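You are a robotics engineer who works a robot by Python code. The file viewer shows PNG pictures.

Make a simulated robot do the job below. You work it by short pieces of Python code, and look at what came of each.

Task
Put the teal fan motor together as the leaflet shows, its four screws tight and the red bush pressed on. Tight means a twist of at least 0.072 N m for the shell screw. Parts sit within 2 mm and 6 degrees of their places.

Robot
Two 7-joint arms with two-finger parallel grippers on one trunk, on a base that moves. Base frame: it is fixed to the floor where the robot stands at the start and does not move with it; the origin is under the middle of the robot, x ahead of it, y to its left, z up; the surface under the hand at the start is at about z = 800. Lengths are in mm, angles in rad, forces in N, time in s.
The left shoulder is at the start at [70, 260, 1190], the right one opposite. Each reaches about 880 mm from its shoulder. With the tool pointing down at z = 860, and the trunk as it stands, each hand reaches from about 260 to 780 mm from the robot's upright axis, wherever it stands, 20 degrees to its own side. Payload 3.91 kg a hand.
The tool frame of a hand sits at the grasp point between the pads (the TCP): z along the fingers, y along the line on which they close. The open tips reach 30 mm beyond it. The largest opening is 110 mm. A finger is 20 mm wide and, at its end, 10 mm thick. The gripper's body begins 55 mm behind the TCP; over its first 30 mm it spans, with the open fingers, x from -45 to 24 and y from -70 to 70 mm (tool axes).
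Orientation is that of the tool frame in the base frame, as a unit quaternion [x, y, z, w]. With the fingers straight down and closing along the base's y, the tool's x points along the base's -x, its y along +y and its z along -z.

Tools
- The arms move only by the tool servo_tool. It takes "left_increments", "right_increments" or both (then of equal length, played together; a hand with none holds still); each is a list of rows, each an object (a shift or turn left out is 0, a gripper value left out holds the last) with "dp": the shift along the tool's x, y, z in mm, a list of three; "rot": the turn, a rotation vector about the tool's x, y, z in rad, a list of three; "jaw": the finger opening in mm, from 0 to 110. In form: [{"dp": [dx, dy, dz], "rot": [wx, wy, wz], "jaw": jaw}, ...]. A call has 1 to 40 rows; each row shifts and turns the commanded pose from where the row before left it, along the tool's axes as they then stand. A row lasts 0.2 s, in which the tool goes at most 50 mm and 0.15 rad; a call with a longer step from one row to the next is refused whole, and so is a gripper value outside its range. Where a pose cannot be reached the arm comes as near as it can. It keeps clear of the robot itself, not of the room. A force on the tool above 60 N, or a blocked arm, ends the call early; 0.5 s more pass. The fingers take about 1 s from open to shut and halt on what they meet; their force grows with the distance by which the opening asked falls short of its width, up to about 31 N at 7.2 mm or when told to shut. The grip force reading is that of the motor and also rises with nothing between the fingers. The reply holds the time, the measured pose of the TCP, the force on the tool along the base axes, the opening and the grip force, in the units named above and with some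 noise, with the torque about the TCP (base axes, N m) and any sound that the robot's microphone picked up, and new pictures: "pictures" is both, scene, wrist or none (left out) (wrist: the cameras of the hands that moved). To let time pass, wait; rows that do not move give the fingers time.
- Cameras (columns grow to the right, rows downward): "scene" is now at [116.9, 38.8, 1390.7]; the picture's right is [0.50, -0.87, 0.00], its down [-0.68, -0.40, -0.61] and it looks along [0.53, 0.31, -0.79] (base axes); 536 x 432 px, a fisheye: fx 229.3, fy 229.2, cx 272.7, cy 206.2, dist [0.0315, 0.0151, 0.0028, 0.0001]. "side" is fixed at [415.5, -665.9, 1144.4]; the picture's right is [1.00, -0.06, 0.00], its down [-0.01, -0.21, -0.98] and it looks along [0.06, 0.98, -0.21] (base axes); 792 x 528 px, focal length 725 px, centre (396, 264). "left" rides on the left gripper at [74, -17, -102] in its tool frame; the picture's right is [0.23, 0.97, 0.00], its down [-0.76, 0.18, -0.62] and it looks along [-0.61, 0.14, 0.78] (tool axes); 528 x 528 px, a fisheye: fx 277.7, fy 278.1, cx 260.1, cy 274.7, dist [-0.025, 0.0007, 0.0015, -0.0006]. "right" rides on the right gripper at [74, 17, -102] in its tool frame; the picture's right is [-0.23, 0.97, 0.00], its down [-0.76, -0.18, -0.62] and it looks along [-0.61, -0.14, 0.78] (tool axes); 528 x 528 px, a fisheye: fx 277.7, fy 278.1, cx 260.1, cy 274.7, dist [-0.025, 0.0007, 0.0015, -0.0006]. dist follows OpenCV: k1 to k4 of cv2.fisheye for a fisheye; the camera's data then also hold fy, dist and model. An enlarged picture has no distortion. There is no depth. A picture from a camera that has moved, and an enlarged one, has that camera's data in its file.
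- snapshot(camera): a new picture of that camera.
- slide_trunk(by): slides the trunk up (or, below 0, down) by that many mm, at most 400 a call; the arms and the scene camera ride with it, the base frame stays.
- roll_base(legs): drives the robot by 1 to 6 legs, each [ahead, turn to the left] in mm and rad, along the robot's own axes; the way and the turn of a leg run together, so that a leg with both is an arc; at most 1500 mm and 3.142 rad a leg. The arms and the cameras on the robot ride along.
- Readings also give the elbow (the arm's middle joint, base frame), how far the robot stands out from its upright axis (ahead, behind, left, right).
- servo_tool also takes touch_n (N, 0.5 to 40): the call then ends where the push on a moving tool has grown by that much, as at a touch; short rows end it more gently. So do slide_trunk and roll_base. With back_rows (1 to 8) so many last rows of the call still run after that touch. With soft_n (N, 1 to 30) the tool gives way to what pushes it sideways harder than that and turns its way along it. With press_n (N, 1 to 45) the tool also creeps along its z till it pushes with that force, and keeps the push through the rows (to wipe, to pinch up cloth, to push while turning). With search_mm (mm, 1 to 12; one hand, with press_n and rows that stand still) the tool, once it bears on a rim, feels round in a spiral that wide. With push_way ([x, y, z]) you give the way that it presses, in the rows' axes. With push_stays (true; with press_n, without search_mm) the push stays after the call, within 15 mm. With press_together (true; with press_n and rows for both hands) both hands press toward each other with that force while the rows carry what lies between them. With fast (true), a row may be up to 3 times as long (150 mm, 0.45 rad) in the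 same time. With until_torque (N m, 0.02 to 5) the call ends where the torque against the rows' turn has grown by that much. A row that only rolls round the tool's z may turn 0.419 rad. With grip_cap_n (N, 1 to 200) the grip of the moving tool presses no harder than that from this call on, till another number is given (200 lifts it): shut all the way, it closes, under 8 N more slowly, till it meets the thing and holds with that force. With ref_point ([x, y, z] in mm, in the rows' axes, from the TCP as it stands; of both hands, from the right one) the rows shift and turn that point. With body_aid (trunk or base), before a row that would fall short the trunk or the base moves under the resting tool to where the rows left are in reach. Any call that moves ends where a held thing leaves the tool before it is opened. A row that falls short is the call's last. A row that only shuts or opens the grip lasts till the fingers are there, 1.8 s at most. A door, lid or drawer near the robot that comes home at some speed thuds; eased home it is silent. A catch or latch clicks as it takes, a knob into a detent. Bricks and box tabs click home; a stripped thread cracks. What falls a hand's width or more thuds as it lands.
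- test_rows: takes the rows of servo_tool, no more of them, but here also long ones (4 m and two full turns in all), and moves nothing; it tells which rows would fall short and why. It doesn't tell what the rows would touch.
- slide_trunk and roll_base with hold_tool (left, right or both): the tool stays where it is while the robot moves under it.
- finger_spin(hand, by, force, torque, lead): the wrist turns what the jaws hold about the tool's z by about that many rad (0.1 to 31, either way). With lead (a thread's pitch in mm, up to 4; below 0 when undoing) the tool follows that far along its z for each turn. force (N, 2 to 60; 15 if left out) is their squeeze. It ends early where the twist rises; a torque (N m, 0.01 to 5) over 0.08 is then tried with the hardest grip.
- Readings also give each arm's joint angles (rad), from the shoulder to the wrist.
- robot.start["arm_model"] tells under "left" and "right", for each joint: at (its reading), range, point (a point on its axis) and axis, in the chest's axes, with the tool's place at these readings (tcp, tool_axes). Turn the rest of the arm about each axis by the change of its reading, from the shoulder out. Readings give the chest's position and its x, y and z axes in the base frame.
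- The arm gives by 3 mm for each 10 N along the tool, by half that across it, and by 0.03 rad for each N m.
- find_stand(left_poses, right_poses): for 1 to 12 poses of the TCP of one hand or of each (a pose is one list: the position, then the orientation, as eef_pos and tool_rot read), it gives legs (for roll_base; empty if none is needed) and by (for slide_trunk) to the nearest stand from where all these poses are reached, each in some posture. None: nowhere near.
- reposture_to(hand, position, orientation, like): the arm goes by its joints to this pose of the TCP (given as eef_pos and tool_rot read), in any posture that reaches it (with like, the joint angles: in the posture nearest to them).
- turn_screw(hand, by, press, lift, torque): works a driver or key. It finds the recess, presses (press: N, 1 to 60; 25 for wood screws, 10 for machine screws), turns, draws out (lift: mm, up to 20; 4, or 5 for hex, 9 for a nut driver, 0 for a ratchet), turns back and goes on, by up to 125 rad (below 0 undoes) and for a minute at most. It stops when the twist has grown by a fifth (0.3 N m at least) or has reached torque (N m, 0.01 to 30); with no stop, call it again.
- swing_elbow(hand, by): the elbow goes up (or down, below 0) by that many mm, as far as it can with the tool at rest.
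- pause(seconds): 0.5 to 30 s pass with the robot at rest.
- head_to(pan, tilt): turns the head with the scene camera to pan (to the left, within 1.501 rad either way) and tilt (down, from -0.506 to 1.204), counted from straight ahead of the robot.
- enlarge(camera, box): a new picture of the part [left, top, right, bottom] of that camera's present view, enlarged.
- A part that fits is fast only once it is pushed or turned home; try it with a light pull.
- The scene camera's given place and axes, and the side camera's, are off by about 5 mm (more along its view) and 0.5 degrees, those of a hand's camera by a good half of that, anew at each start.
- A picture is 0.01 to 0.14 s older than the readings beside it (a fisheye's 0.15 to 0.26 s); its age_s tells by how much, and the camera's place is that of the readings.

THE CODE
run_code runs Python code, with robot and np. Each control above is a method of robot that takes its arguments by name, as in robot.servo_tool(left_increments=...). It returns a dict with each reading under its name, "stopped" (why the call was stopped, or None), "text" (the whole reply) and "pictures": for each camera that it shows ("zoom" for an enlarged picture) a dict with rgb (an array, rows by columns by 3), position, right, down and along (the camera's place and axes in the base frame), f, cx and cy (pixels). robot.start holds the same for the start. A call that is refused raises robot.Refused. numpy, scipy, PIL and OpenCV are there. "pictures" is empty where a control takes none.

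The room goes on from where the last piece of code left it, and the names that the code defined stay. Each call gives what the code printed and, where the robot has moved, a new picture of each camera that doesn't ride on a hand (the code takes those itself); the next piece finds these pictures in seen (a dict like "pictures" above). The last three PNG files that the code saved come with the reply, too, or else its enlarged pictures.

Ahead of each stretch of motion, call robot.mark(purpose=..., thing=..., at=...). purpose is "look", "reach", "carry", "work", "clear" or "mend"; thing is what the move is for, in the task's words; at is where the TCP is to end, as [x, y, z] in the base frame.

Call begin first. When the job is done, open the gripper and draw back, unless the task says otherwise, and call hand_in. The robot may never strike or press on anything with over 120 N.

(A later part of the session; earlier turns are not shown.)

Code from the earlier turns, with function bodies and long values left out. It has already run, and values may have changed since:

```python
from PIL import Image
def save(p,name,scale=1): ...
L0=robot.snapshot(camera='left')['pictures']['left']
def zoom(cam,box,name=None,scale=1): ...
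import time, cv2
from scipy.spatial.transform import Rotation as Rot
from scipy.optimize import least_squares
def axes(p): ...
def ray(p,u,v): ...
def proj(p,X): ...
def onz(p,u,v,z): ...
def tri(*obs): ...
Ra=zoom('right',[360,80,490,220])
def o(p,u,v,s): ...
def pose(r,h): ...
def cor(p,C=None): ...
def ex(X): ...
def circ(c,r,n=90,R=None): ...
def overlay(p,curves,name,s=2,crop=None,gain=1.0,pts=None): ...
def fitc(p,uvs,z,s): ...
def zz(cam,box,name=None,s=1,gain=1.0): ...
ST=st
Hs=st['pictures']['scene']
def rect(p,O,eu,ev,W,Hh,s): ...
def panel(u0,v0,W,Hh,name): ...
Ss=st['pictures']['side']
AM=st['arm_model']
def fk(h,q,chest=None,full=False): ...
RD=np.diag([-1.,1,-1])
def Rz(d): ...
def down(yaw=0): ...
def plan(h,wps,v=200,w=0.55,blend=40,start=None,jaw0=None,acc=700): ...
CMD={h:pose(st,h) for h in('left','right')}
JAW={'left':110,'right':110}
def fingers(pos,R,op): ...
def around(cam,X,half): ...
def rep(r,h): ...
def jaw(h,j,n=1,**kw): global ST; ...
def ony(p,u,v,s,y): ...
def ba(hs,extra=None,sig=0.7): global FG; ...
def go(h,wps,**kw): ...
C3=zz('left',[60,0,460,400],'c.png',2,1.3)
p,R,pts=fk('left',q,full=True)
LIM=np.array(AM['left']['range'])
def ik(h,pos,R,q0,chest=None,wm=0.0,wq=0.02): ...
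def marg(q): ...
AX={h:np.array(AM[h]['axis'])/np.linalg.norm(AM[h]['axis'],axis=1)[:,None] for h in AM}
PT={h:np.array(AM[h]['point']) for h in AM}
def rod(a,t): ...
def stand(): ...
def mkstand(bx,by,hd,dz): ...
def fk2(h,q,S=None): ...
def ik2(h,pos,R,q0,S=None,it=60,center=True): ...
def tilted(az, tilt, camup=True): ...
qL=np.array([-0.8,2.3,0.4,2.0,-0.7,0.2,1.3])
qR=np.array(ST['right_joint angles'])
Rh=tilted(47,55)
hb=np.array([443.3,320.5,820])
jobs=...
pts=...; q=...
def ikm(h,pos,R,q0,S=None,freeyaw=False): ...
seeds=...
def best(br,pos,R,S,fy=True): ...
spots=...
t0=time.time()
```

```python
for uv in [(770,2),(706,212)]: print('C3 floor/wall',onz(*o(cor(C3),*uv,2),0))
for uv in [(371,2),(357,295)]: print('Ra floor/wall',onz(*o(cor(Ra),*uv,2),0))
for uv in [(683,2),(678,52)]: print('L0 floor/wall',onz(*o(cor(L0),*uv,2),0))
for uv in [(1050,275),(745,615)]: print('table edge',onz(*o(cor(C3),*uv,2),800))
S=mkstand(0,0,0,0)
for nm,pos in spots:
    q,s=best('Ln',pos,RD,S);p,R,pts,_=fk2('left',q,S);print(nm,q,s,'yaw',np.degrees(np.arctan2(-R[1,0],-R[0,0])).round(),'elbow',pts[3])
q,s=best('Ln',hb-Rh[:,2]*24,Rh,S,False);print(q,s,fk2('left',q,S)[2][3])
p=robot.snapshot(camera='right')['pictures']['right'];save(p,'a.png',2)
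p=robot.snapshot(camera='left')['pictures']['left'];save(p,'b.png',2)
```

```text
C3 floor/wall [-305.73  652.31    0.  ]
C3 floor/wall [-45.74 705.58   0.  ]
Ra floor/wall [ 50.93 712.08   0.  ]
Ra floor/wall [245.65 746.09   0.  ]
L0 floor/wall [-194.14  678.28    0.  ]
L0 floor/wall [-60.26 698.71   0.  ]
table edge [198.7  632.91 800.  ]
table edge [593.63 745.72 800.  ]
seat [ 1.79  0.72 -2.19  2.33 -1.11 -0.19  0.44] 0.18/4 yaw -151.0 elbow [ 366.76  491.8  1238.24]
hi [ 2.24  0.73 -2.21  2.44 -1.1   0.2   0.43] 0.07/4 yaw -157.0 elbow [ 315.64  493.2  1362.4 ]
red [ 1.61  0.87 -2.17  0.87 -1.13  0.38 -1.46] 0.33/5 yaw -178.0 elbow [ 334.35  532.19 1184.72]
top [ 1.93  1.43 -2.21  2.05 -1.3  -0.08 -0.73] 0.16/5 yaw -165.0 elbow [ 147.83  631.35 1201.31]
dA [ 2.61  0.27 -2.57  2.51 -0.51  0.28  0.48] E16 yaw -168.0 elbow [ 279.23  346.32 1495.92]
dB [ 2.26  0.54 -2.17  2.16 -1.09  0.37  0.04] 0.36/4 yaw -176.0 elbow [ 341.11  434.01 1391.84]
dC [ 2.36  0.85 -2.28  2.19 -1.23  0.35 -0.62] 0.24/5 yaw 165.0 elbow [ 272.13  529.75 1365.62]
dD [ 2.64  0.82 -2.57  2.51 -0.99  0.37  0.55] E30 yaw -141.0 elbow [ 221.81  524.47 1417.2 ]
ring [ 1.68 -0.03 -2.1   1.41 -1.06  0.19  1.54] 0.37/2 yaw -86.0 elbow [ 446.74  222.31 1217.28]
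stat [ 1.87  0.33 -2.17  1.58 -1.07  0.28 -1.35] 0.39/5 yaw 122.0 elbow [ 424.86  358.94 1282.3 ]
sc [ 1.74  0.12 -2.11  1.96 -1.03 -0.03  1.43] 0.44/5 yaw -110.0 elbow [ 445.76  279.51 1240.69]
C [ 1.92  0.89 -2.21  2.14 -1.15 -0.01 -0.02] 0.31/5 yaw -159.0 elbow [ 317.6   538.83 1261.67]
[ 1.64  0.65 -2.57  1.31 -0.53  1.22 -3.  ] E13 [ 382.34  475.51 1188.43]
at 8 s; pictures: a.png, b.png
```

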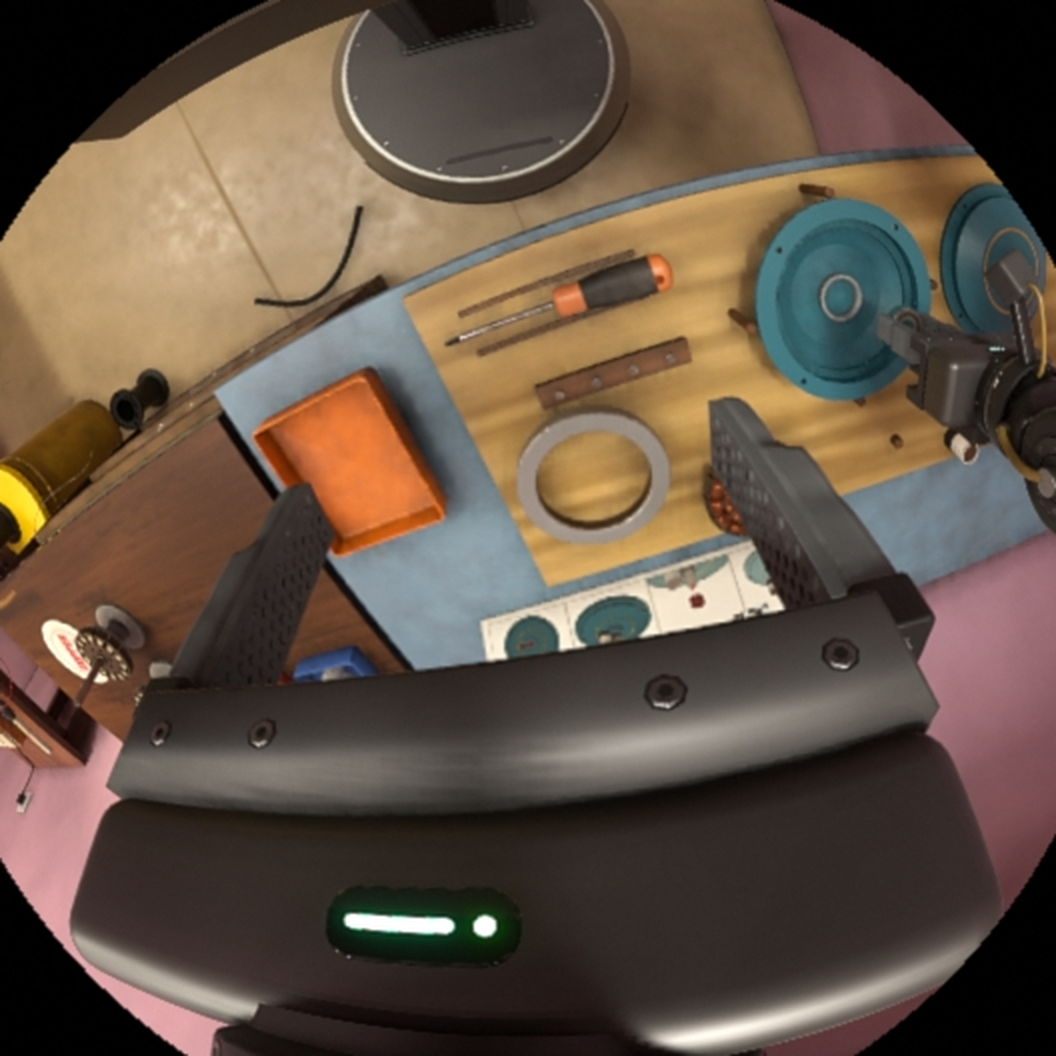

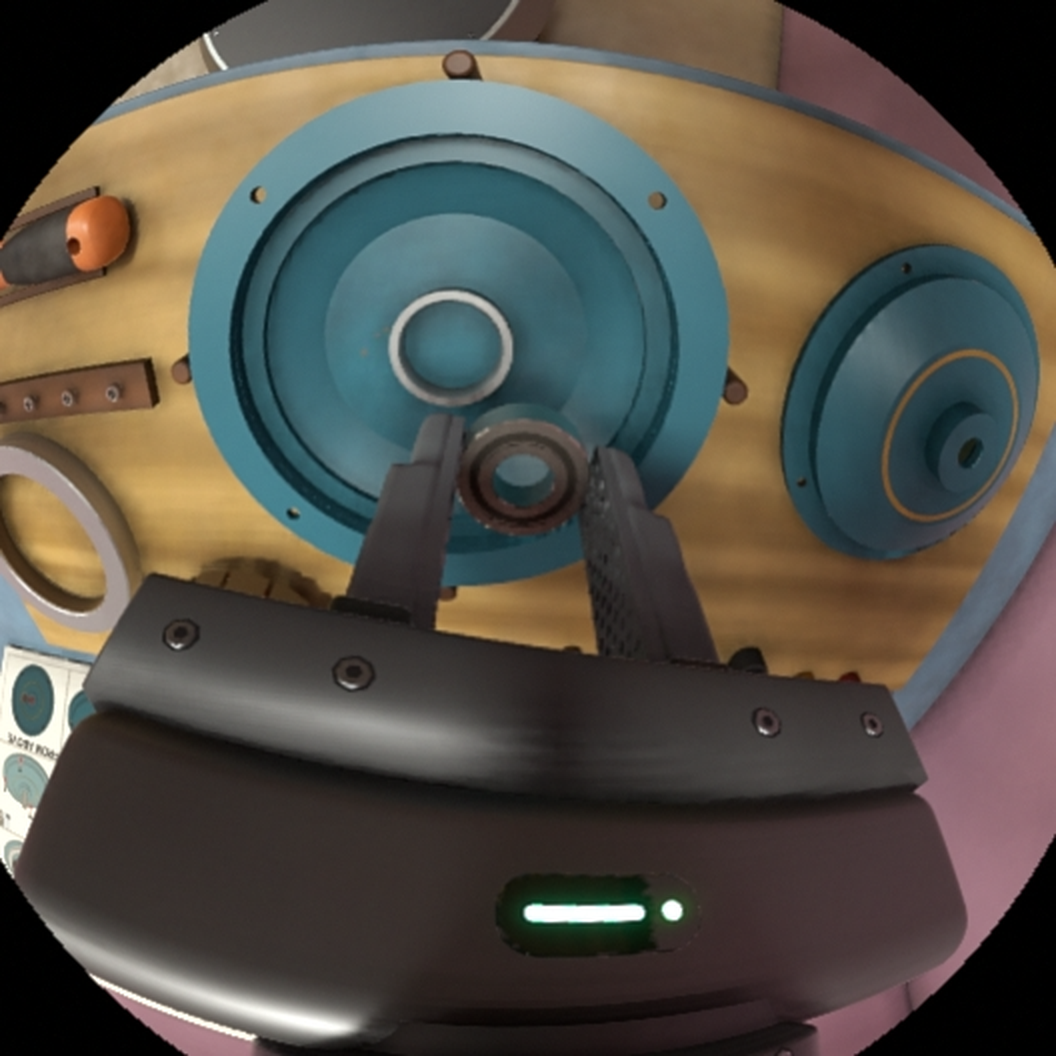

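```python
def walld(p): return (707+0.16*p[0]-p[1])*0.987
qc=np.array(ST['left_joint angles'])
for hd,dz in [(0,0),(0,50),(8,0),(12,0),(12,50),(12,-100)]:
    S=mkstand(0,0,hd,dz)
    print('%12s'%((hd,dz),),' '.join('%7s'%best('Ln',pos,RD,S)[1] for nm,pos in spots))
for hd in (0,10):
  S=mkstand(0,0,hd,0)
  for az in (35,45,55):
    for tl in (50,58):
        Rt=tilted(az,tl);out=[]
        for s7 in(-2.8,2.8):
            q,e=ikm('left',hb-Rt[:,2]*24,Rt,np.array([1.6,.65,-2.3,1.3,-.5,1.2,s7]),S);out.append((q,round(e,1)))
        print(hd,az,tl,out)
S10=mkstand(0,0,10,0);Sm=mkstand(0,0,-15,0)
qt,e=ikm('left',np.array([375,284,940.]),down(-45),np.array([1.8,.7,-2.2,2.2,-1.1,0,1.5]),S10);print(qt,e)
for f in np.linspace(0,1,11):
    p,R,pts,_=fk2('left',qc+f*(qt-qc),Sm);print(p,R[:,2],pts[3],'wall',walld(pts[3]).round())
```

```text
(0, 0)  0.18/4  0.07/4  0.33/5  0.16/5     E16  0.36/4  0.24/5     E30  0.37/2  0.39/5  0.44/5  0.31/5
     (0, 50)  0.27/4  0.09/4  0.40/5  0.30/5     E18  0.35/4  0.26/5     E32  0.36/2  0.40/5  0.43/5  0.35/5
      (8, 0)  0.31/4  0.21/4  0.30/3  0.27/5  0.05/4  0.42/5  0.32/5  0.00/4  0.18/2  0.40/5  0.38/2  0.36/5
     (12, 0)  0.38/4  0.28/4  0.05/3  0.30/5  0.12/4  0.44/5  0.35/5  0.05/4  0.08/2  0.39/5  0.30/2  0.38/5
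    (12, 50)  0.41/5  0.30/4      E3  0.37/5  0.11/4  0.44/3  0.36/5  0.05/4  0.06/2  0.39/5  0.30/2  0.40/5
  (12, -100)  0.29/4  0.34/4  0.07/3  0.20/5  0.22/4  0.42/5  0.30/5  0.16/4  0.10/2  0.37/3  0.32/2  0.36/5
0 35 50 [(array([ 1.72,  0.59, -2.57,  1.45, -0.58,  1.06, -3.  ]), np.float64(54.4)), (array([ 1.57,  0.52, -2.38,  1.12, -1.24,  1.14,  2.6 ]), np.float64(0.0))]
0 35 58 [(array([ 1.63,  0.57, -2.57,  1.32, -0.51,  1.25, -3.  ]), np.float64(60.8)), (array([ 1.53,  0.41, -2.57,  0.99, -1.25,  1.4 ,  2.45]), np.float64(9.7))]
0 45 50 [(array([ 1.69,  0.65, -2.57,  1.4 , -0.56,  1.1 , -3.  ]), np.float64(17.5)), (array([ 1.52,  0.66, -2.19,  1.19, -1.23,  1.03,  2.78]), np.float64(0.0))]
0 45 58 [(array([ 1.62,  0.63, -2.57,  1.27, -0.5 ,  1.29, -3.  ]), np.float64(22.2)), (array([ 1.51,  0.54, -2.43,  1.02, -1.19,  1.35,  2.64]), np.float64(0.1))]
0 55 50 [(array([ 1.67,  0.75, -2.49,  1.41, -0.58,  1.06, -2.94]), np.float64(0.1)), (array([ 1.39,  0.81, -1.87,  1.25, -1.31,  0.87,  2.91]), np.float64(0.1))]
0 55 58 [(array([ 1.61,  0.72, -2.52,  1.3 , -0.47,  1.25, -2.92]), np.float64(0.1)), (array([ 1.43,  0.71, -2.11,  1.1 , -1.25,  1.16,  2.8 ]), np.float64(0.0))]
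10 35 50 [(array([ 1.68,  0.33, -2.57,  1.26, -0.53,  1.19, -3.  ]), np.float64(53.3)), (array([ 1.55,  0.19, -2.57,  0.9 , -1.18,  1.36,  2.55]), np.float64(8.9))]
10 35 58 [(array([ 1.6 ,  0.32, -2.57,  1.14, -0.48,  1.37, -3.  ]), np.float64(60.7)), (array([ 1.55,  0.22, -2.57,  0.95, -1.09,  1.42,  2.63]), np.float64(34.1))]
10 45 50 [(array([ 1.64,  0.37, -2.57,  1.19, -0.53,  1.24, -3.  ]), np.float64(15.0)), (array([ 1.53,  0.28, -2.43,  0.91, -1.19,  1.3 ,  2.68]), np.float64(0.1))]
10 45 58 [(array([ 1.57,  0.36, -2.57,  1.06, -0.49,  1.42, -3.  ]), np.float64(21.6)), (array([ 1.53,  0.28, -2.57,  0.92, -0.89,  1.5 ,  2.88]), np.float64(9.6))]
10 55 50 [(array([ 1.63,  0.46, -2.5 ,  1.22, -0.51,  1.19, -2.9 ]), np.float64(0.1)), (array([ 1.48,  0.45, -2.12,  0.99, -1.27,  1.09,  2.82]), np.float64(0.0))]
10 55 58 [(array([ 1.56,  0.44, -2.53,  1.09, -0.39,  1.39, -2.85]), np.float64(0.1)), (array([ 1.47,  0.33, -2.41,  0.84, -1.16,  1.46,  2.76]), np.float64(0.1))]
[ 2.    0.51 -2.15  2.25 -1.06  0.07  2.26] 0.008823506287020636
[449.91 201.06 934.64] [ 0.  0. -1.] [ 442.    354.41 1378.24] wall 418.0
[476.13 293.89 971.21] [ 0.11  0.01 -0.99] [ 372.02  442.73 1400.6 ] wall 320.0
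[466.3  354.97 976.14] [ 0.16 -0.06 -0.99] [ 303.65  517.09 1378.03] wall 235.0
[446.6  369.71 951.56] [ 0.17 -0.19 -0.97] [ 256.59  569.   1319.26] wall 177.0
[433.5  337.15 916.42] [ 0.14 -0.36 -0.92] [ 243.93  592.99 1242.46] wall 151.0
[428.32 270.32 890.93] [ 0.07 -0.52 -0.85] [ 268.55  587.68 1170.23] wall 160.0
[423.73 191.2  883.75] [-0.05 -0.6  -0.8 ] [ 322.59  555.9  1123.5 ] wall 200.0
[415.43 122.73 889.92] [-0.17 -0.59 -0.79] [ 389.93  503.87 1116.1 ] wall 262.0
[409.86  81.54 899.82] [-0.24 -0.47 -0.85] [ 450.79  439.61 1151.74] wall 335.0
[421.35  74.37 912.05] [-0.18 -0.26 -0.95] [ 486.85  371.18 1223.75] wall 408.0
[459.9   98.91 940.  ] [-0.  0. -1.] [ 485.45  305.22 1317.4 ] wall 473.0
at 8 s; pictures: none, as the robot has not moved
```

```python
CMD['left']=(pose(ST,'left')[0],down(0))
rows,_,_=plan('left',[([405,335,1015],down(-25))]);print(robot.test_rows(left_increments=rows)['text'])
q1,e=ikm('left',np.array([405,335,1015.]),down(-25),qc);print(q1,e)
S8=mkstand(0,0,8,0);Sm=mkstand(0,0,-12,0)
qt,e=ikm('left',np.array([385,284,1005.]),down(-90),np.array([1.8,.7,-2.2,2.2,-1.1,0,1.5]),S8);print(qt,e)
for f in np.linspace(0,1,11):
    p,R,pts,_=fk2('left',q1+f*(qt-q1),Sm);print(p,R[:,2],pts[3],'wall',walld(pts[3]).round(),'tip',p+R[:,2]*35)
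```

```text
every row is in reach
[-0.77  2.34  0.76  2.3  -1.09  0.27  2.48] 0.016475902380907653
[ 2.18  0.55 -2.15  2.26 -1.07  0.25  1.49] 0.009631161796362213
[ 465.71  243.32 1015.12] [ 0.  0. -1.] [ 381.69  447.35 1374.99] wall 317.0 tip [465.71 243.32 980.12]
[ 466.29  321.62 1033.45] [ 0.07 -0.04 -1.  ] [ 309.93  513.31 1375.9 ] wall 240.0 tip [468.68 320.08 998.57]
[ 450.29  364.69 1024.78] [ 0.1  -0.16 -0.98] [ 250.97  564.78 1339.36] wall 180.0 tip [453.93 359.22 990.4 ]
[436.31 365.08 997.42] [ 0.11 -0.31 -0.94] [ 219.73  596.34 1277.77] wall 144.0 tip [440.29 354.09 964.42]
[431.95 326.33 968.79] [ 0.09 -0.48 -0.87] [ 223.57  605.19 1209.76] wall 136.0 tip [435.   309.61 938.19]
[433.04 261.99 952.91] [ 0.01 -0.6  -0.8 ] [ 260.26  591.64 1155.37] wall 155.0 tip [433.53 240.91 924.98]
[431.32 191.24 952.46] [-0.09 -0.65 -0.75] [ 318.7   559.02 1130.87] wall 196.0 tip [427.99 168.46 926.1 ]
[424.17 133.03 960.26] [-0.2  -0.6  -0.77] [ 382.04  512.76 1144.82] wall 252.0 tip [417.25 111.88 933.25]
[419.05 101.18 968.48] [-0.24 -0.47 -0.85] [ 432.13  459.16 1196.47] wall 313.0 tip [410.76  84.89 938.64]
[428.56 102.09 978.73] [-0.17 -0.25 -0.95] [ 453.77  404.07 1276.6 ] wall 371.0 tip [422.6   93.18 945.41]
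[ 458.92  135.19 1005.  ] [-0.  0. -1.] [ 437.8   351.95 1370.22] wall 420.0 tip [458.92 135.19 970.  ]
at 8 s; pictures: scene, side
```

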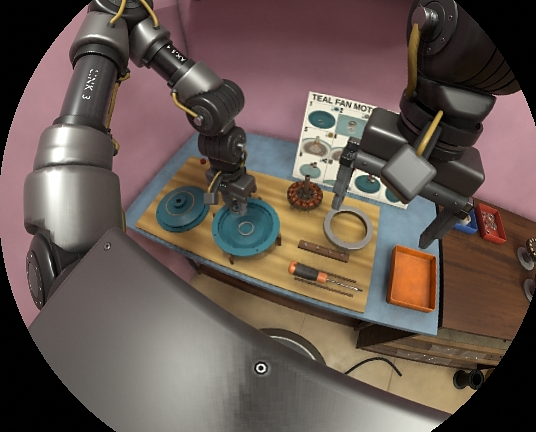

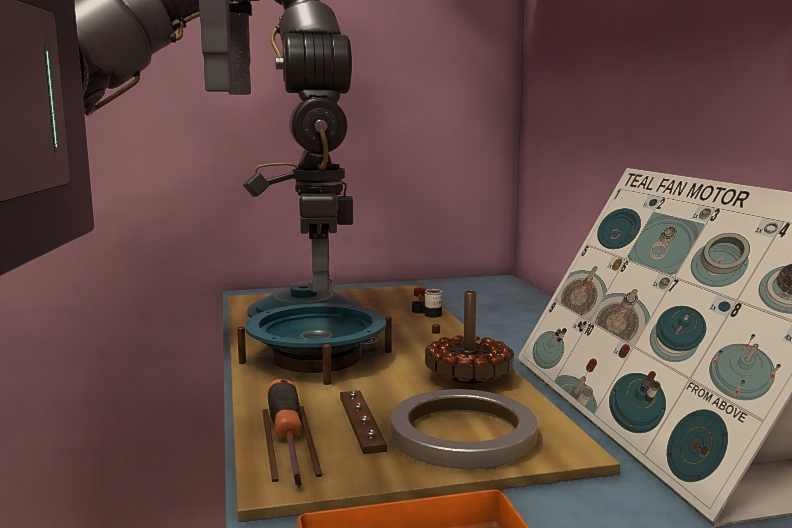

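```python
def go(h,wps,v=200,w=0.55,blend=40,hold=0,acc=700,test=True,**kw):
    global ST
    CMD[h]=(pose(ST,h)[0],CMD[h][1])
    rows,end,j=plan(h,wps,v,w,blend,acc=acc)
    if test:
        t=robot.test_rows(**{h+'_increments':rows})['text']
        if not t.startswith('every row is in reach'): raise RuntimeError(t)
    rows+=[{'dp':[0,0,0]}]*hold
    r=robot.servo_tool(**{h+'_increments':rows},**kw);ST=r;JAW[h]=j
    CMD[h]=end;rep(r,h)
    if r['stopped'] or 'out of reach' in r['text']: CMD[h]=pose(r,h)
    return r
def sync(r,show=True):
    global ST
    ST=r
    for h in CMD: CMD[h]=pose(r,h)
    if show: rep(r,'left');print(r['robot x, y, heading'],r['stands out'])
A0=axes(Hs)
Cs=zz('left',[80,30,380,300])
robot.mark(purpose='mend',thing='lower bearing: change the arm posture, a joint was at its end',at=[385,284,1005])
go('left',[([405,335,1015],down(-25))])
sync(robot.roll_base(legs=[[0,-0.21]]))
hd=np.degrees(ST['robot x, y, heading'][2]);Sm=stand()
pt,Rt,pts,_=fk2('left',qt,Sm);print(pt)
Rt=Rz(hd-8)@down(-90)
sync(robot.reposture_to(hand='left',position=list(map(float,pt)),orientation=list(map(float,Rot.from_matrix(Rt).as_quat())),like=list(map(float,qt))))
```

```text
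left t 9.9 stop None pos [ 409.1  335.4 1013.1] err [ 4.1  0.4 -1.9] rerr [ 0.16  0.2  -0.07] F [-0.5, 0.0, -0.1] M [0.03, 0.03, 0.04] op 33.5 31.5
   q [-0.714, 2.403, 0.623, 2.281, -0.976, 0.279, 2.461] elbow [281.9, 502.0, 1395.5] chest [0.7, -0.1, 1190.3]
   >> left joints allow a turn about the tool's z of: [5.411, -0.524]
left t 11.7 stop None pos [ 471.2  244.5 1011.9] err [0. 0. 0.] rerr [0. 0. 0.] F [0.2, 0.0, -0.1] M [0.01, -0.01, -0.02] op 33.5 30.8
   q [-0.71, 2.398, 0.621, 2.281, -0.976, 0.278, 2.457] elbow [375.7, 434.0, 1393.2] chest [0.7, 0.4, 1190.3]
[-0.2, -3.9, -0.209] [457.0, 284.0, 584.0, 323.0]
[ 459.92  134.29 1004.  ]
Traceback (most recent call last):
  File "code27", line 26, in <module>
    sync(robot.reposture_to(hand='left',position=list(map(float,pt)),orientation=list(map(float,Rot.from_matrix(Rt).as_quat())),like=list(map(float,qt))))
         ~~~~~~~~~~~~~~~~~~^^^^^^^^^^^^^^^^^^^^^^^^^^^^^^^^^^^^^^^^^^^^^^^^^^^^^^^^^^^^^^^^^^^^^^^^^^^^^^^^^^^^^^^^^^^^^^^^^^^^^^^^^^^^^^^^^^^^^^^^^^^^^^
Refused: it found no way there; nothing moved
at 12 s; pictures: scene, side, 071_zoom.png
```

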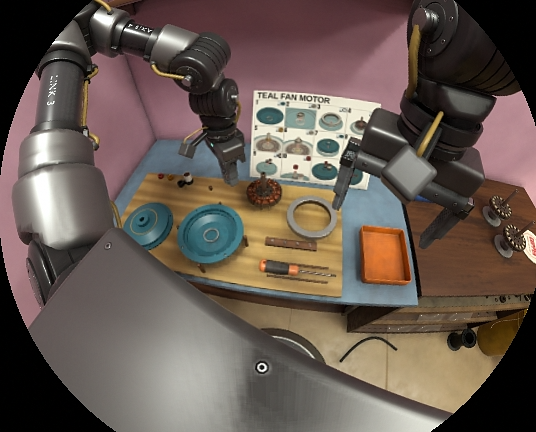

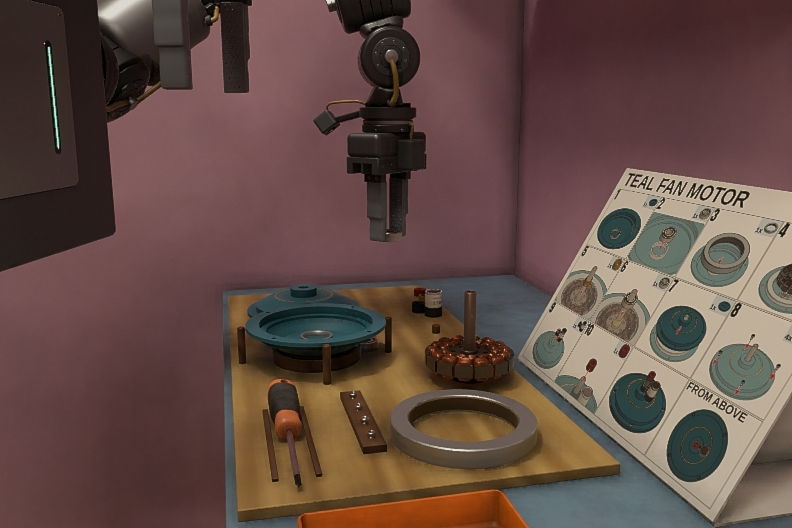

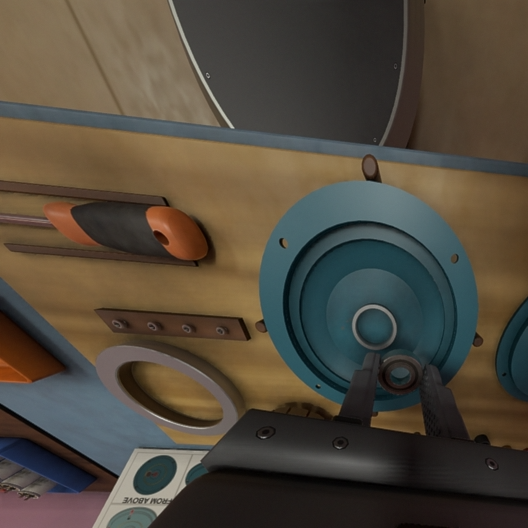

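```python
def zz(cam,box,name=None,s=1,gain=1.0):
    r=robot.enlarge(camera=cam,box=[int(b) for b in box]); p=r['pictures']['zoom']; tag(p,cam)
    if name:
        im=cv2.resize(np.clip(p['rgb'].astype(float)*gain,0,255).astype(np.uint8),None,fx=s,fy=s,interpolation=cv2.INTER_CUBIC); Image.fromarray(im).save(name)
    return p
def tag(p,cam):
    p['cam']=cam;p['Rm']=np.eye(3) if cam=='side' else (axes(p).T@A0 if cam=='scene' else pose(ST,cam)[1])
    if cam in('left','right'): p['tool']=pose(ST,cam)
    return p
def snap(cam): return tag(robot.snapshot(camera=cam)['pictures'][cam],cam)
def around(cam,X,half):
    base=snap(cam) if cam!='side' else Ss
    u,v=proj(cor(base),X)[0];Hh,W=base['rgb'].shape[:2];hw=half*(1.5 if cam=='side' else 1)
    return [max(0,u-hw),max(0,v-half),min(W,u+hw),min(Hh,v+half)]
zz('scene',[300,90,390,170],'a.png',2)
q1=np.array(ST['left_joint angles']);p0=pose(ST,'left')[0];Sm=stand()
def pathcheck(qt):
    ps=np.array([fk2('left',q1+f*(qt-q1),Sm)[0] for f in np.linspace(0,1,21)]);a,b=ps[0],ps[-1]
    t=np.clip((ps-a)@(b-a)/((b-a)@(b-a)),0,1);dev=np.linalg.norm(ps-a-t[:,None]*(b-a),axis=1).max()
    return round(dev),round(min(a[2],b[2])-ps[:,2].min()),round(ps[:,2].min())
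opts=[]
for tgt in [(385,284,1005),(385,284,970),(385,330,985),(420,330,985),(400,380,985),(440,380,1000)]:
    qt,e=ikm('left',np.array(tgt,float),down(-90),np.array([1.8,.7,-2.2,2.2,-1.1,0,1.5]),S8)
    print(tgt,qt,pathcheck(qt),fk2('left',qt,Sm)[0]);opts.append(qt)
```

```text
(385, 284, 1005) [ 2.18  0.55 -2.15  2.26 -1.07  0.25  1.49] (132, 55, 949) [ 459.92  134.29 1004.  ]
(385, 284, 970) [ 2.08  0.55 -2.15  2.26 -1.07  0.15  1.48] (136, 42, 927) [459.91 134.27 969.  ]
(385, 330, 985) [ 2.14  0.67 -2.19  2.24 -1.11  0.2   1.34] (145, 53, 931) [475.76 177.46 983.97]
(420, 330, 985) [ 2.12  0.62 -2.19  2.1  -1.11  0.24  1.26] (149, 61, 923) [508.61 165.41 983.97]
(400, 380, 985) [ 2.15  0.77 -2.23  2.13 -1.16  0.22  1.14] (161, 63, 921) [507.06 219.24 983.93]
(440, 380, 1000) [ 2.15  0.69 -2.23  1.97 -1.16  0.3   1.06] (163, 80, 919) [544.61 205.47 998.93]
at 12 s; pictures: a.png
```

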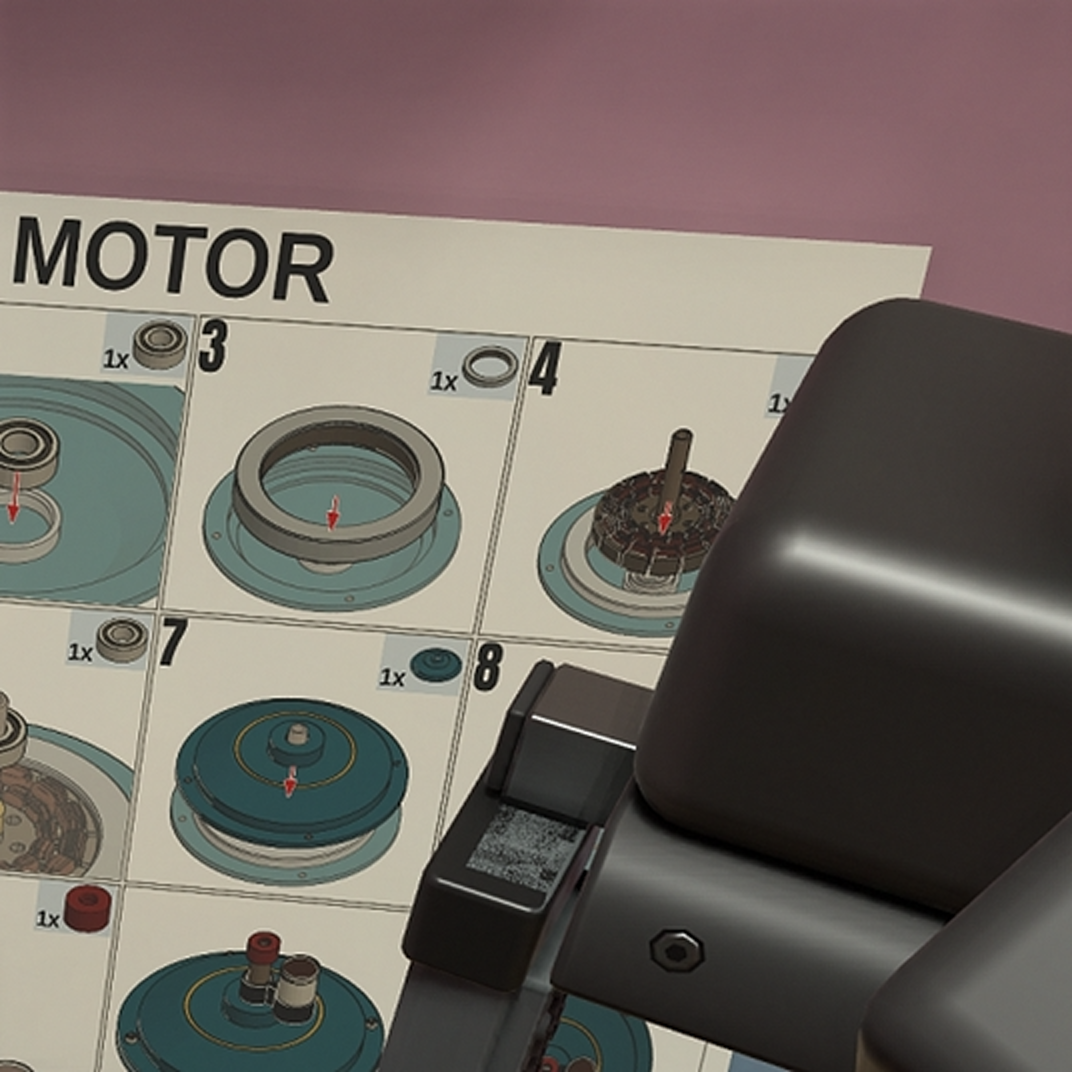

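```python
qt,e=ikm('left',np.array([377,284,962.]),down(-90),np.array([1.8,.7,-2.2,2.2,-1.1,0,1.5]),S8);print(qt,pathcheck(qt))
for f in np.linspace(0,1,11):
    p,R,pts,_=fk2('left',q1+f*(qt-q1),Sm);print('tip',p+R[:,2]*35,'cam',p+R@[85,-17,-102],'wall',walld(pts[3]).round())
pt=fk2('left',qt,Sm)[0]
sync(robot.reposture_to(hand='left',position=list(map(float,pt)),orientation=list(map(float,Rot.from_matrix(Rt).as_quat())),like=list(map(float,qt))))
```

```text
[ 2.07  0.55 -2.16  2.29 -1.07  0.12  1.5 ] (136, 37, 924)
tip [470.99 244.09 977.83] cam [ 393.4   282.09 1115.02] wall 330.0
tip [474.14 323.44 994.76] cam [ 381.19  354.45 1123.92] wall 249.0
tip [458.04 365.32 983.48] cam [ 357.9   401.08 1105.86] wall 186.0
tip [441.86 362.48 953.  ] cam [ 340.21  415.03 1067.84] wall 146.0
tip [433.55 319.4  921.01] cam [ 336.68  397.49 1024.94] wall 135.0
tip [429.53 250.98 901.38] cam [346.41 357.14 991.4 ] wall 151.0
tip [422.49 177.73 896.57] cam [363.42 307.1  974.41] wall 191.0
tip [410.99 119.61 899.28] cam [383.02 260.83 973.82] wall 246.0
tip [403.73  90.79 901.65] cam [405.22 228.63 986.97] wall 309.0
tip [414.86  97.2  905.52] cam [ 432.89  215.8  1014.57] wall 372.0
tip [452.4  136.99 926.  ] cam [ 465.74  222.74 1062.94] wall 427.0
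Traceback (most recent call last):
  File "code29", line 5, in <module>
    sync(robot.reposture_to(hand='left',position=list(map(float,pt)),orientation=list(map(float,Rot.from_matrix(Rt).as_quat())),like=list(map(float,qt))))
         ~~~~~~~~~~~~~~~~~~^^^^^^^^^^^^^^^^^^^^^^^^^^^^^^^^^^^^^^^^^^^^^^^^^^^^^^^^^^^^^^^^^^^^^^^^^^^^^^^^^^^^^^^^^^^^^^^^^^^^^^^^^^^^^^^^^^^^^^^^^^^^^^
Refused: it found no way there; nothing moved
at 12 s; pictures: scene, side
```

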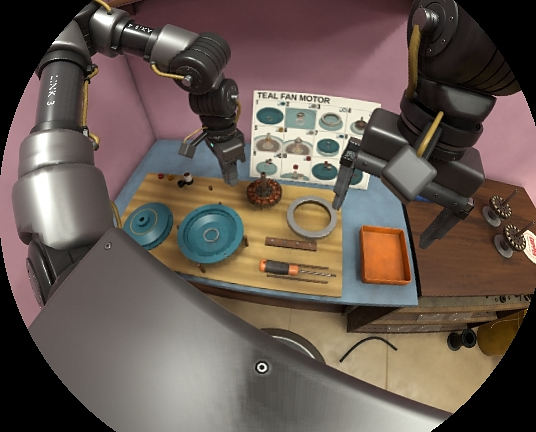

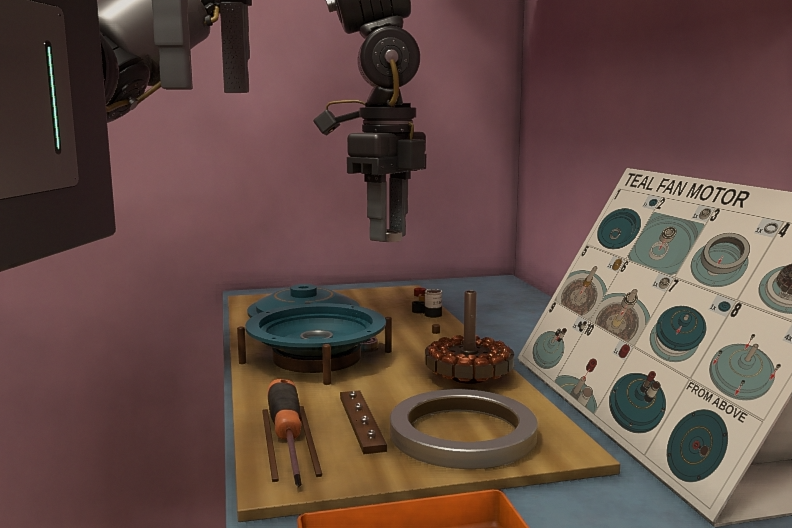

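```python
def pathcheck2(qt):
    fs=[fk2('left',q1+f*(qt-q1),Sm) for f in np.linspace(0,1,21)]
    return pathcheck(qt)+(round(max(np.degrees(np.arccos(-f[1][2,2])) for f in fs)),round(min(walld(f[2][3]) for f in fs)))
cands=[]
for tgt in [(380,284,1040),(380,284,1080),(370,330,1040),(360,380,1040),(340,440,1030),(330,500,1020),(300,560,1020)]:
    qt,e=ikm('left',np.array(tgt,float),down(-90),np.array([1.8,.7,-2.2,2.2,-1.1,0,1.5]),S8)
    print(tgt,qt,round(e,1),pathcheck2(qt),fk2('left',qt,Sm)[0]);cands.append(qt)
```

```text
code30:3: RuntimeWarning: invalid value encountered in arccos
  return pathcheck(qt)+(round(max(np.degrees(np.arccos(-f[1][2,2])) for f in fs)),round(min(walld(f[2][3]) for f in fs)))
(380, 284, 1040) [ 2.28  0.56 -2.14  2.27 -1.07  0.35  1.49] 0.0 (128, 43, 970, 44, 134) [ 455.24  136.04 1039.  ]
(380, 284, 1080) [ 2.38  0.56 -2.14  2.25 -1.08  0.47  1.47] 0.0 (126, 23, 989, 46, 133) [ 455.24  136.06 1079.  ]
(370, 330, 1040) [ 2.31  0.68 -2.19  2.29 -1.12  0.35  1.37] 0.0 (138, 46, 966, 40, 132) [ 461.69  182.66 1038.97]
(360, 380, 1040) [ 2.36  0.81 -2.25  2.28 -1.19  0.35  1.21] 0.0 (152, 51, 962, 35, 130) [ 469.52  233.05 1038.93]
(340, 440, 1030) [ 2.4   0.98 -2.33  2.26 -1.28  0.32  1.01] 0.0 (126, 59, 954, 30, 126) [ 471.41  296.25 1028.88]
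(330, 500, 1020) [ 2.45  1.11 -2.4   2.15 -1.37  0.29  0.77] 0.0 (105, 68, 944, 25, 122) [ 482.69  356.01 1018.84]
(300, 560, 1020) [ 2.63  1.24 -2.57  2.06 -1.47  0.27  0.54] 1.3 (89, 71, 942, 22, 116) [ 475.99  421.77 1018.27]
at 12 s; pictures: none, as the robot has not moved
```

```python
def tryrep(qt):
    pt,Rt,_,_=fk2('left',qt,Sm);yaw=np.degrees(np.arctan2(-Rt[1,0],-Rt[0,0]))
    try:
        sync(robot.reposture_to(hand='left',position=list(map(float,pt)),orientation=list(map(float,Rot.from_matrix(down(yaw)).as_quat())),like=list(map(float,qt))));return True
    except robot.Refused as e: print('refused',pt,e);return False
for i in (0,1,2):
    if tryrep(cands[i]): break
```

```text
refused [ 455.24  136.04 1039.  ] it found no way there; nothing moved
refused [ 455.24  136.06 1079.  ] it found no way there; nothing moved
refused [ 461.69  182.66 1038.97] it found no way there; nothing moved
at 12 s; pictures: scene, side
```

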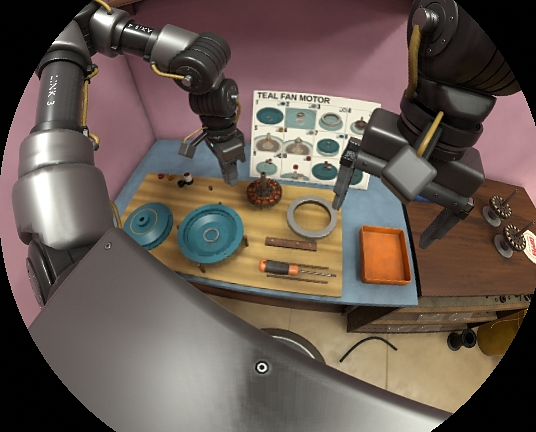

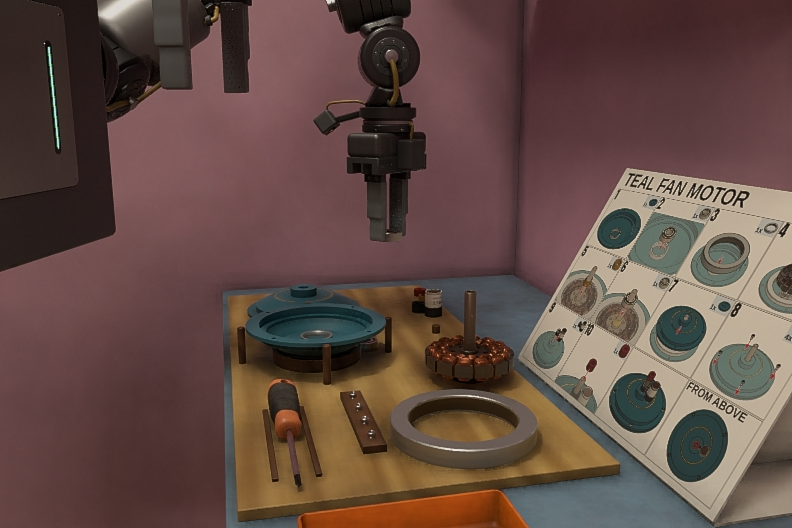

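```python
CMD['left']=pose(ST,'left');p0,R0_=CMD['left']
def onerow(h,pos,R):
    p0,R0_=pose(ST,h);return [{'dp':list(map(float,R0_.T@(np.array(pos)-p0))),'rot':list(map(float,Rot.from_matrix(R0_.T@R).as_rotvec()))}]
print(robot.test_rows(left_increments=onerow('left',[455,136,1039],down(-110)))['text'])
print(robot.find_stand(left_poses=[[455,136,1039]+list(map(float,Rot.from_matrix(down(-110)).as_quat()))])['text'])
def cost(qt):
    fs=[fk2('left',q1+f*(qt-q1),Sm) for f in np.linspace(0,1,9)]
    z=np.array([f[0][2] for f in fs]);tl=np.array([np.linalg.norm(f[1][:,2]-[0,0,-1]) for f in fs])
    return np.r_[tl*100,tl[-1]*200,np.maximum(0,990-z)*3,max(0,z[-1]-1090),max(0,qt[1]-1.15)*500,max(0,1.6-qt[0])*500,np.maximum(0,.15-marg(qt))*500,(qt[6]-1.3)*5]
s=least_squares(cost,cands[4]);qo=s.x;print(qo,pathcheck2(qo),fk2('left',qo,Sm)[:2])
```

```text
every row is in reach
legs: []
by: 0.0
[ 2.69  1.1  -2.42  2.37 -1.35  0.39  1.3 ] (101, 28, 985, 29, 120) (array([ 440.  ,  327.09, 1069.17]), array([[ 0.04,  1.  ,  0.07],
       [ 1.  , -0.04, -0.03],
       [-0.02,  0.07, -1.  ]]))
at 12 s; pictures: scene, side
```

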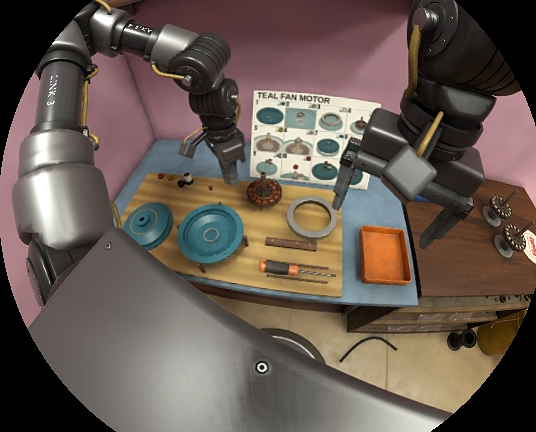

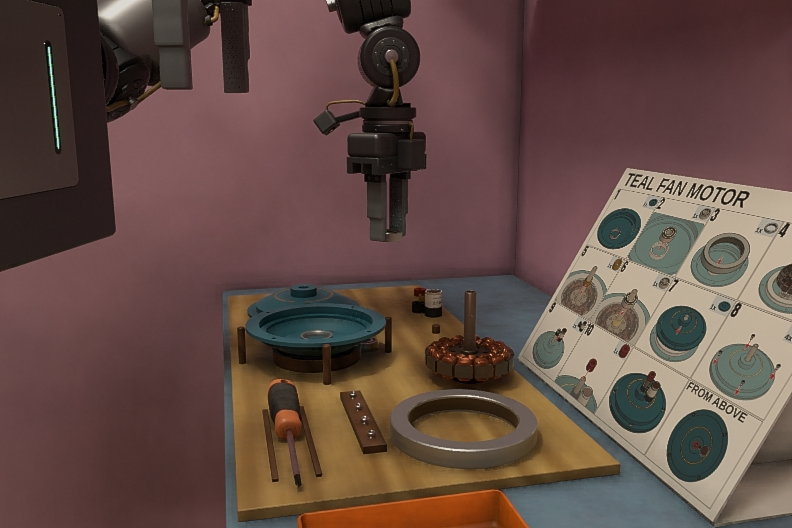

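```python
def tryrep2(qt):
    pt,Rt,_,_=fk2('left',qt,Sm)
    try:
        sync(robot.reposture_to(hand='left',position=list(map(float,pt)),orientation=list(map(float,Rot.from_matrix(Rt).as_quat())),like=list(map(float,qt))));return True
    except robot.Refused as e: print('refused',pt,e);return False
tryrep2(qo)
```

```text
refused [ 440.    327.09 1069.17] it found no way there; nothing moved
at 12 s; pictures: scene, side
```

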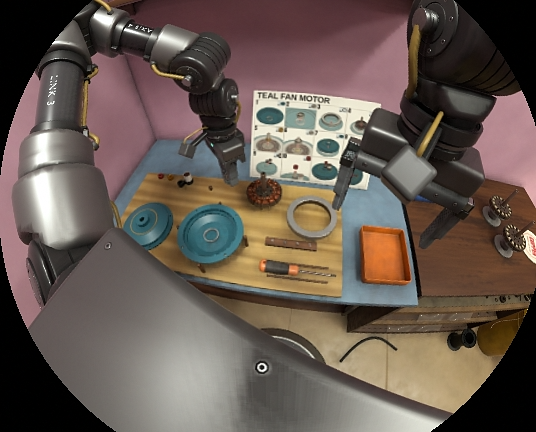

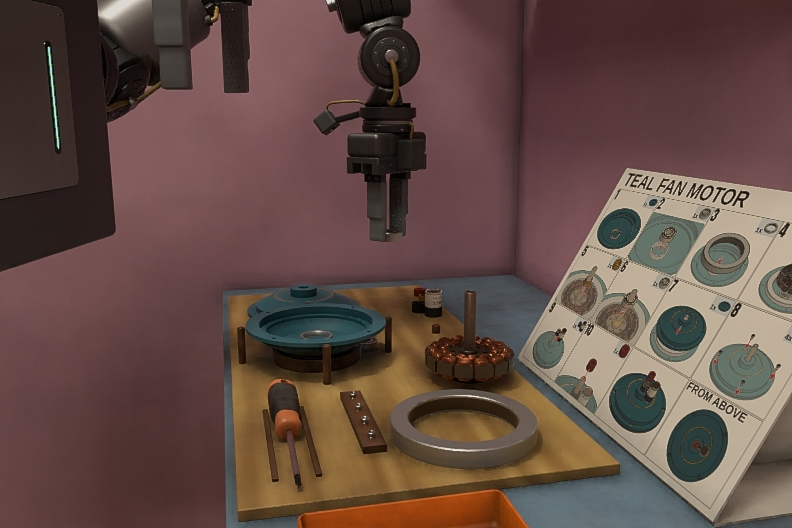

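```python
qe,e=ikm('left',np.array([380,290,975.]),down(-90),np.array([1.8,.7,-2.2,2.2,-1.1,0,1.5]),S8)
def leg(qa,qb,n=11):
    fs=[fk2('left',qa+f*(qb-qa),Sm) for f in np.linspace(0,1,n)]
    ps=np.array([f[0] for f in fs]);a,b=ps[0],ps[-1];t=np.clip((ps-a)@(b-a)/((b-a)@(b-a)),0,1)
    return ps,np.array([np.linalg.norm(f[1][:,2]-[0,0,-1]) for f in fs]),np.linalg.norm(ps-a-t[:,None]*(b-a),axis=1),np.array([walld(f[2][3]) for f in fs])
def cost(qm):
    r=[]
    for qa,qb in((q1,qm),(qm,qe)):
        ps,tl,dev,wd=leg(qa,qb,7);r+=list(tl*100)+list(np.maximum(0,min(ps[0,2],ps[-1,2])-20-ps[:,2])*3)+list(np.maximum(0,970-ps[:,2])*3)+list(np.maximum(0,135-wd)*2)
    return np.r_[r,(qm-(q1+qe)/2)*[30,30,30,5,5,5,10],np.maximum(0,.15-marg(qm))*500]
qm=least_squares(cost,(q1+qe)/2).x;print(qm,fk2('left',qm,Sm)[:2])
for qa,qb in((q1,qm),(qm,qe)):
    ps,tl,dev,wd=leg(qa,qb);print(ps,np.degrees(tl).max(),dev.max(),wd.min())
```

```text
[ 1.66  1.44 -1.51  2.37 -1.37  0.13  1.97] (array([439.62, 318.27, 970.37]), array([[-0.7 ,  0.71,  0.1 ],
       [ 0.67,  0.69, -0.27],
       [-0.26, -0.12, -0.96]]))
[[ 471.08  244.09 1012.83]
 [ 476.02  314.5  1041.  ]
 [ 464.74  371.63 1055.37]
 [ 446.03  411.06 1053.74]
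 [ 427.96  430.77 1038.94]
 [ 415.75  431.57 1016.96]
 [ 411.21  416.85  994.43]
 [ 413.38  391.97  976.64]
 [ 420.02  363.25  966.43]
 [ 429.11  336.92  964.49]
 [ 439.62  318.27  970.37]] 19.5439438991835 132.26639049569616 122.93616570699415
[[439.62 318.27 970.37]
 [446.31 290.34 969.78]
 [450.9  264.16 969.78]
 [453.72 240.04 970.11]
 [455.14 218.21 970.57]
 [455.58 198.87 971.03]
 [455.46 182.13 971.45]
 [455.19 168.07 971.83]
 [455.17 156.68 972.26]
 [455.77 147.9  972.91]
 [457.29 141.62 973.99]] 16.964849336619068 6.522928433676629 164.61579323169246
at 12 s; pictures: none, as the robot has not moved
```

```python
ok=tryrep2(qm)
```

```text
refused [439.62 318.27 970.37] it found no way there; nothing moved
at 12 s; pictures: scene, side
```

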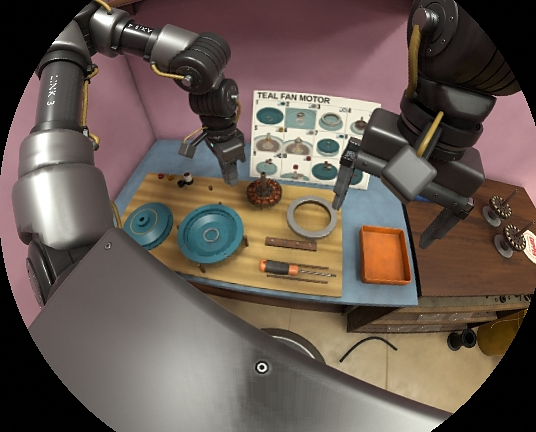

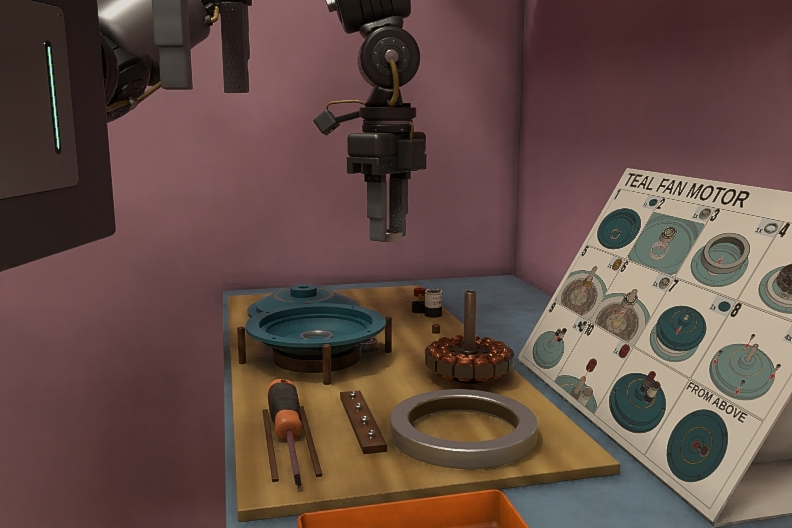

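```python
for f in (0.8,0.65,0.5,0.35,0.2):
    print(f,q1+f*(qm-q1))
    if tryrep2(q1+f*(qm-q1)): break
```

```text
0.8 [ 1.19  1.63 -1.08  2.35 -1.29  0.16  2.07]
left t 15.8 stop None pos [419.  363.7 965.8] err [0. 0. 0.] rerr [0. 0. 0.] F [0.2, -0.5, -0.4] M [-0.01, -0.04, 0.0] op 33.5 31.3
   q [1.037, 1.634, -0.929, 2.354, -1.288, 0.171, 2.072] elbow [211.5, 610.1, 1206.7] chest [0.9, -0.5, 1187.4]
[-0.2, -3.8, -0.211] [436.0, 284.0, 712.0, 323.0]
at 16 s; pictures: scene, side
```

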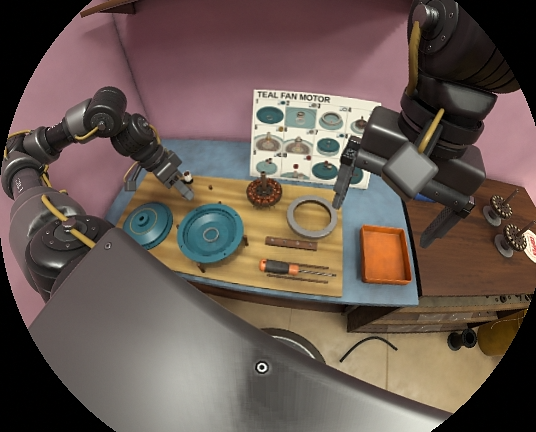

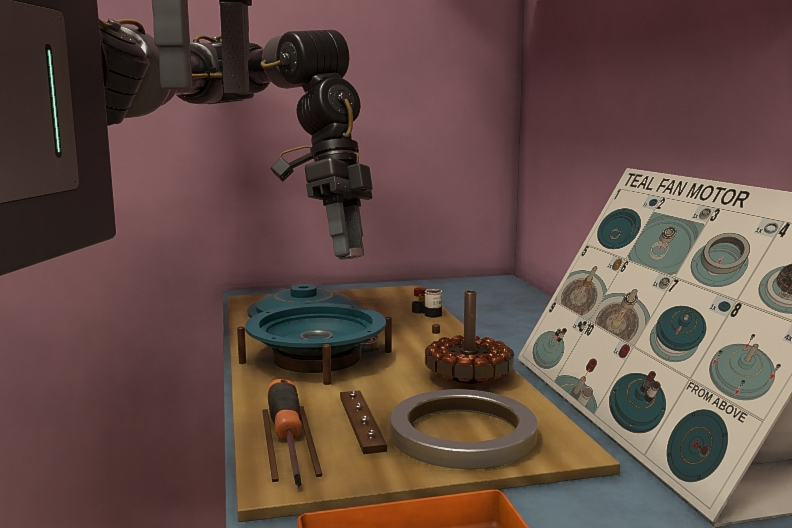

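```python
q1=np.array(ST['left_joint angles']);Sm=stand()
ps,tl,dev,wd=leg(q1,qe);print(ps[:,2].min(),np.degrees(tl).max(),dev.max(),wd.min())
assert ps[:,2].min()>930 and wd.min()>110
if tryrep(qe):
    sync(robot.roll_base(legs=[[0,float(np.radians(8)-ST['robot x, y, heading'][2])]]))
```

```text
948.0819618717529 26.085436560142885 25.643224525815153 131.94595496016376
left t 18.6 stop None pos [458.1 140.  971.2] err [0. 0. 0.] rerr [0. 0. 0.] F [0.5, -0.1, -0.6] M [-0.01, -0.05, -0.03] op 33.5 31.6
   q [2.08, 0.567, -2.136, 2.276, -1.098, 0.15, 1.484] elbow [453.4, 355.1, 1336.5] chest [0.5, -0.2, 1190.0]
[-0.3, -3.9, -0.211] [476.0, 284.0, 519.0, 323.0]
left t 20.3 stop None pos [381.  288.2 972.5] err [0. 0. 0.] rerr [0. 0. 0.] F [-0.1, -0.9, -0.7] M [0.01, 0.04, -0.02] op 33.5 31.2
   q [2.08, 0.569, -2.133, 2.278, -1.1, 0.152, 1.487] elbow [302.8, 487.1, 1335.4] chest [0.1, -0.0, 1190.3]
[2.7, 0.0, 0.14] [476.0, 284.0, 518.0, 324.0]
at 20 s; pictures: scene, side
```

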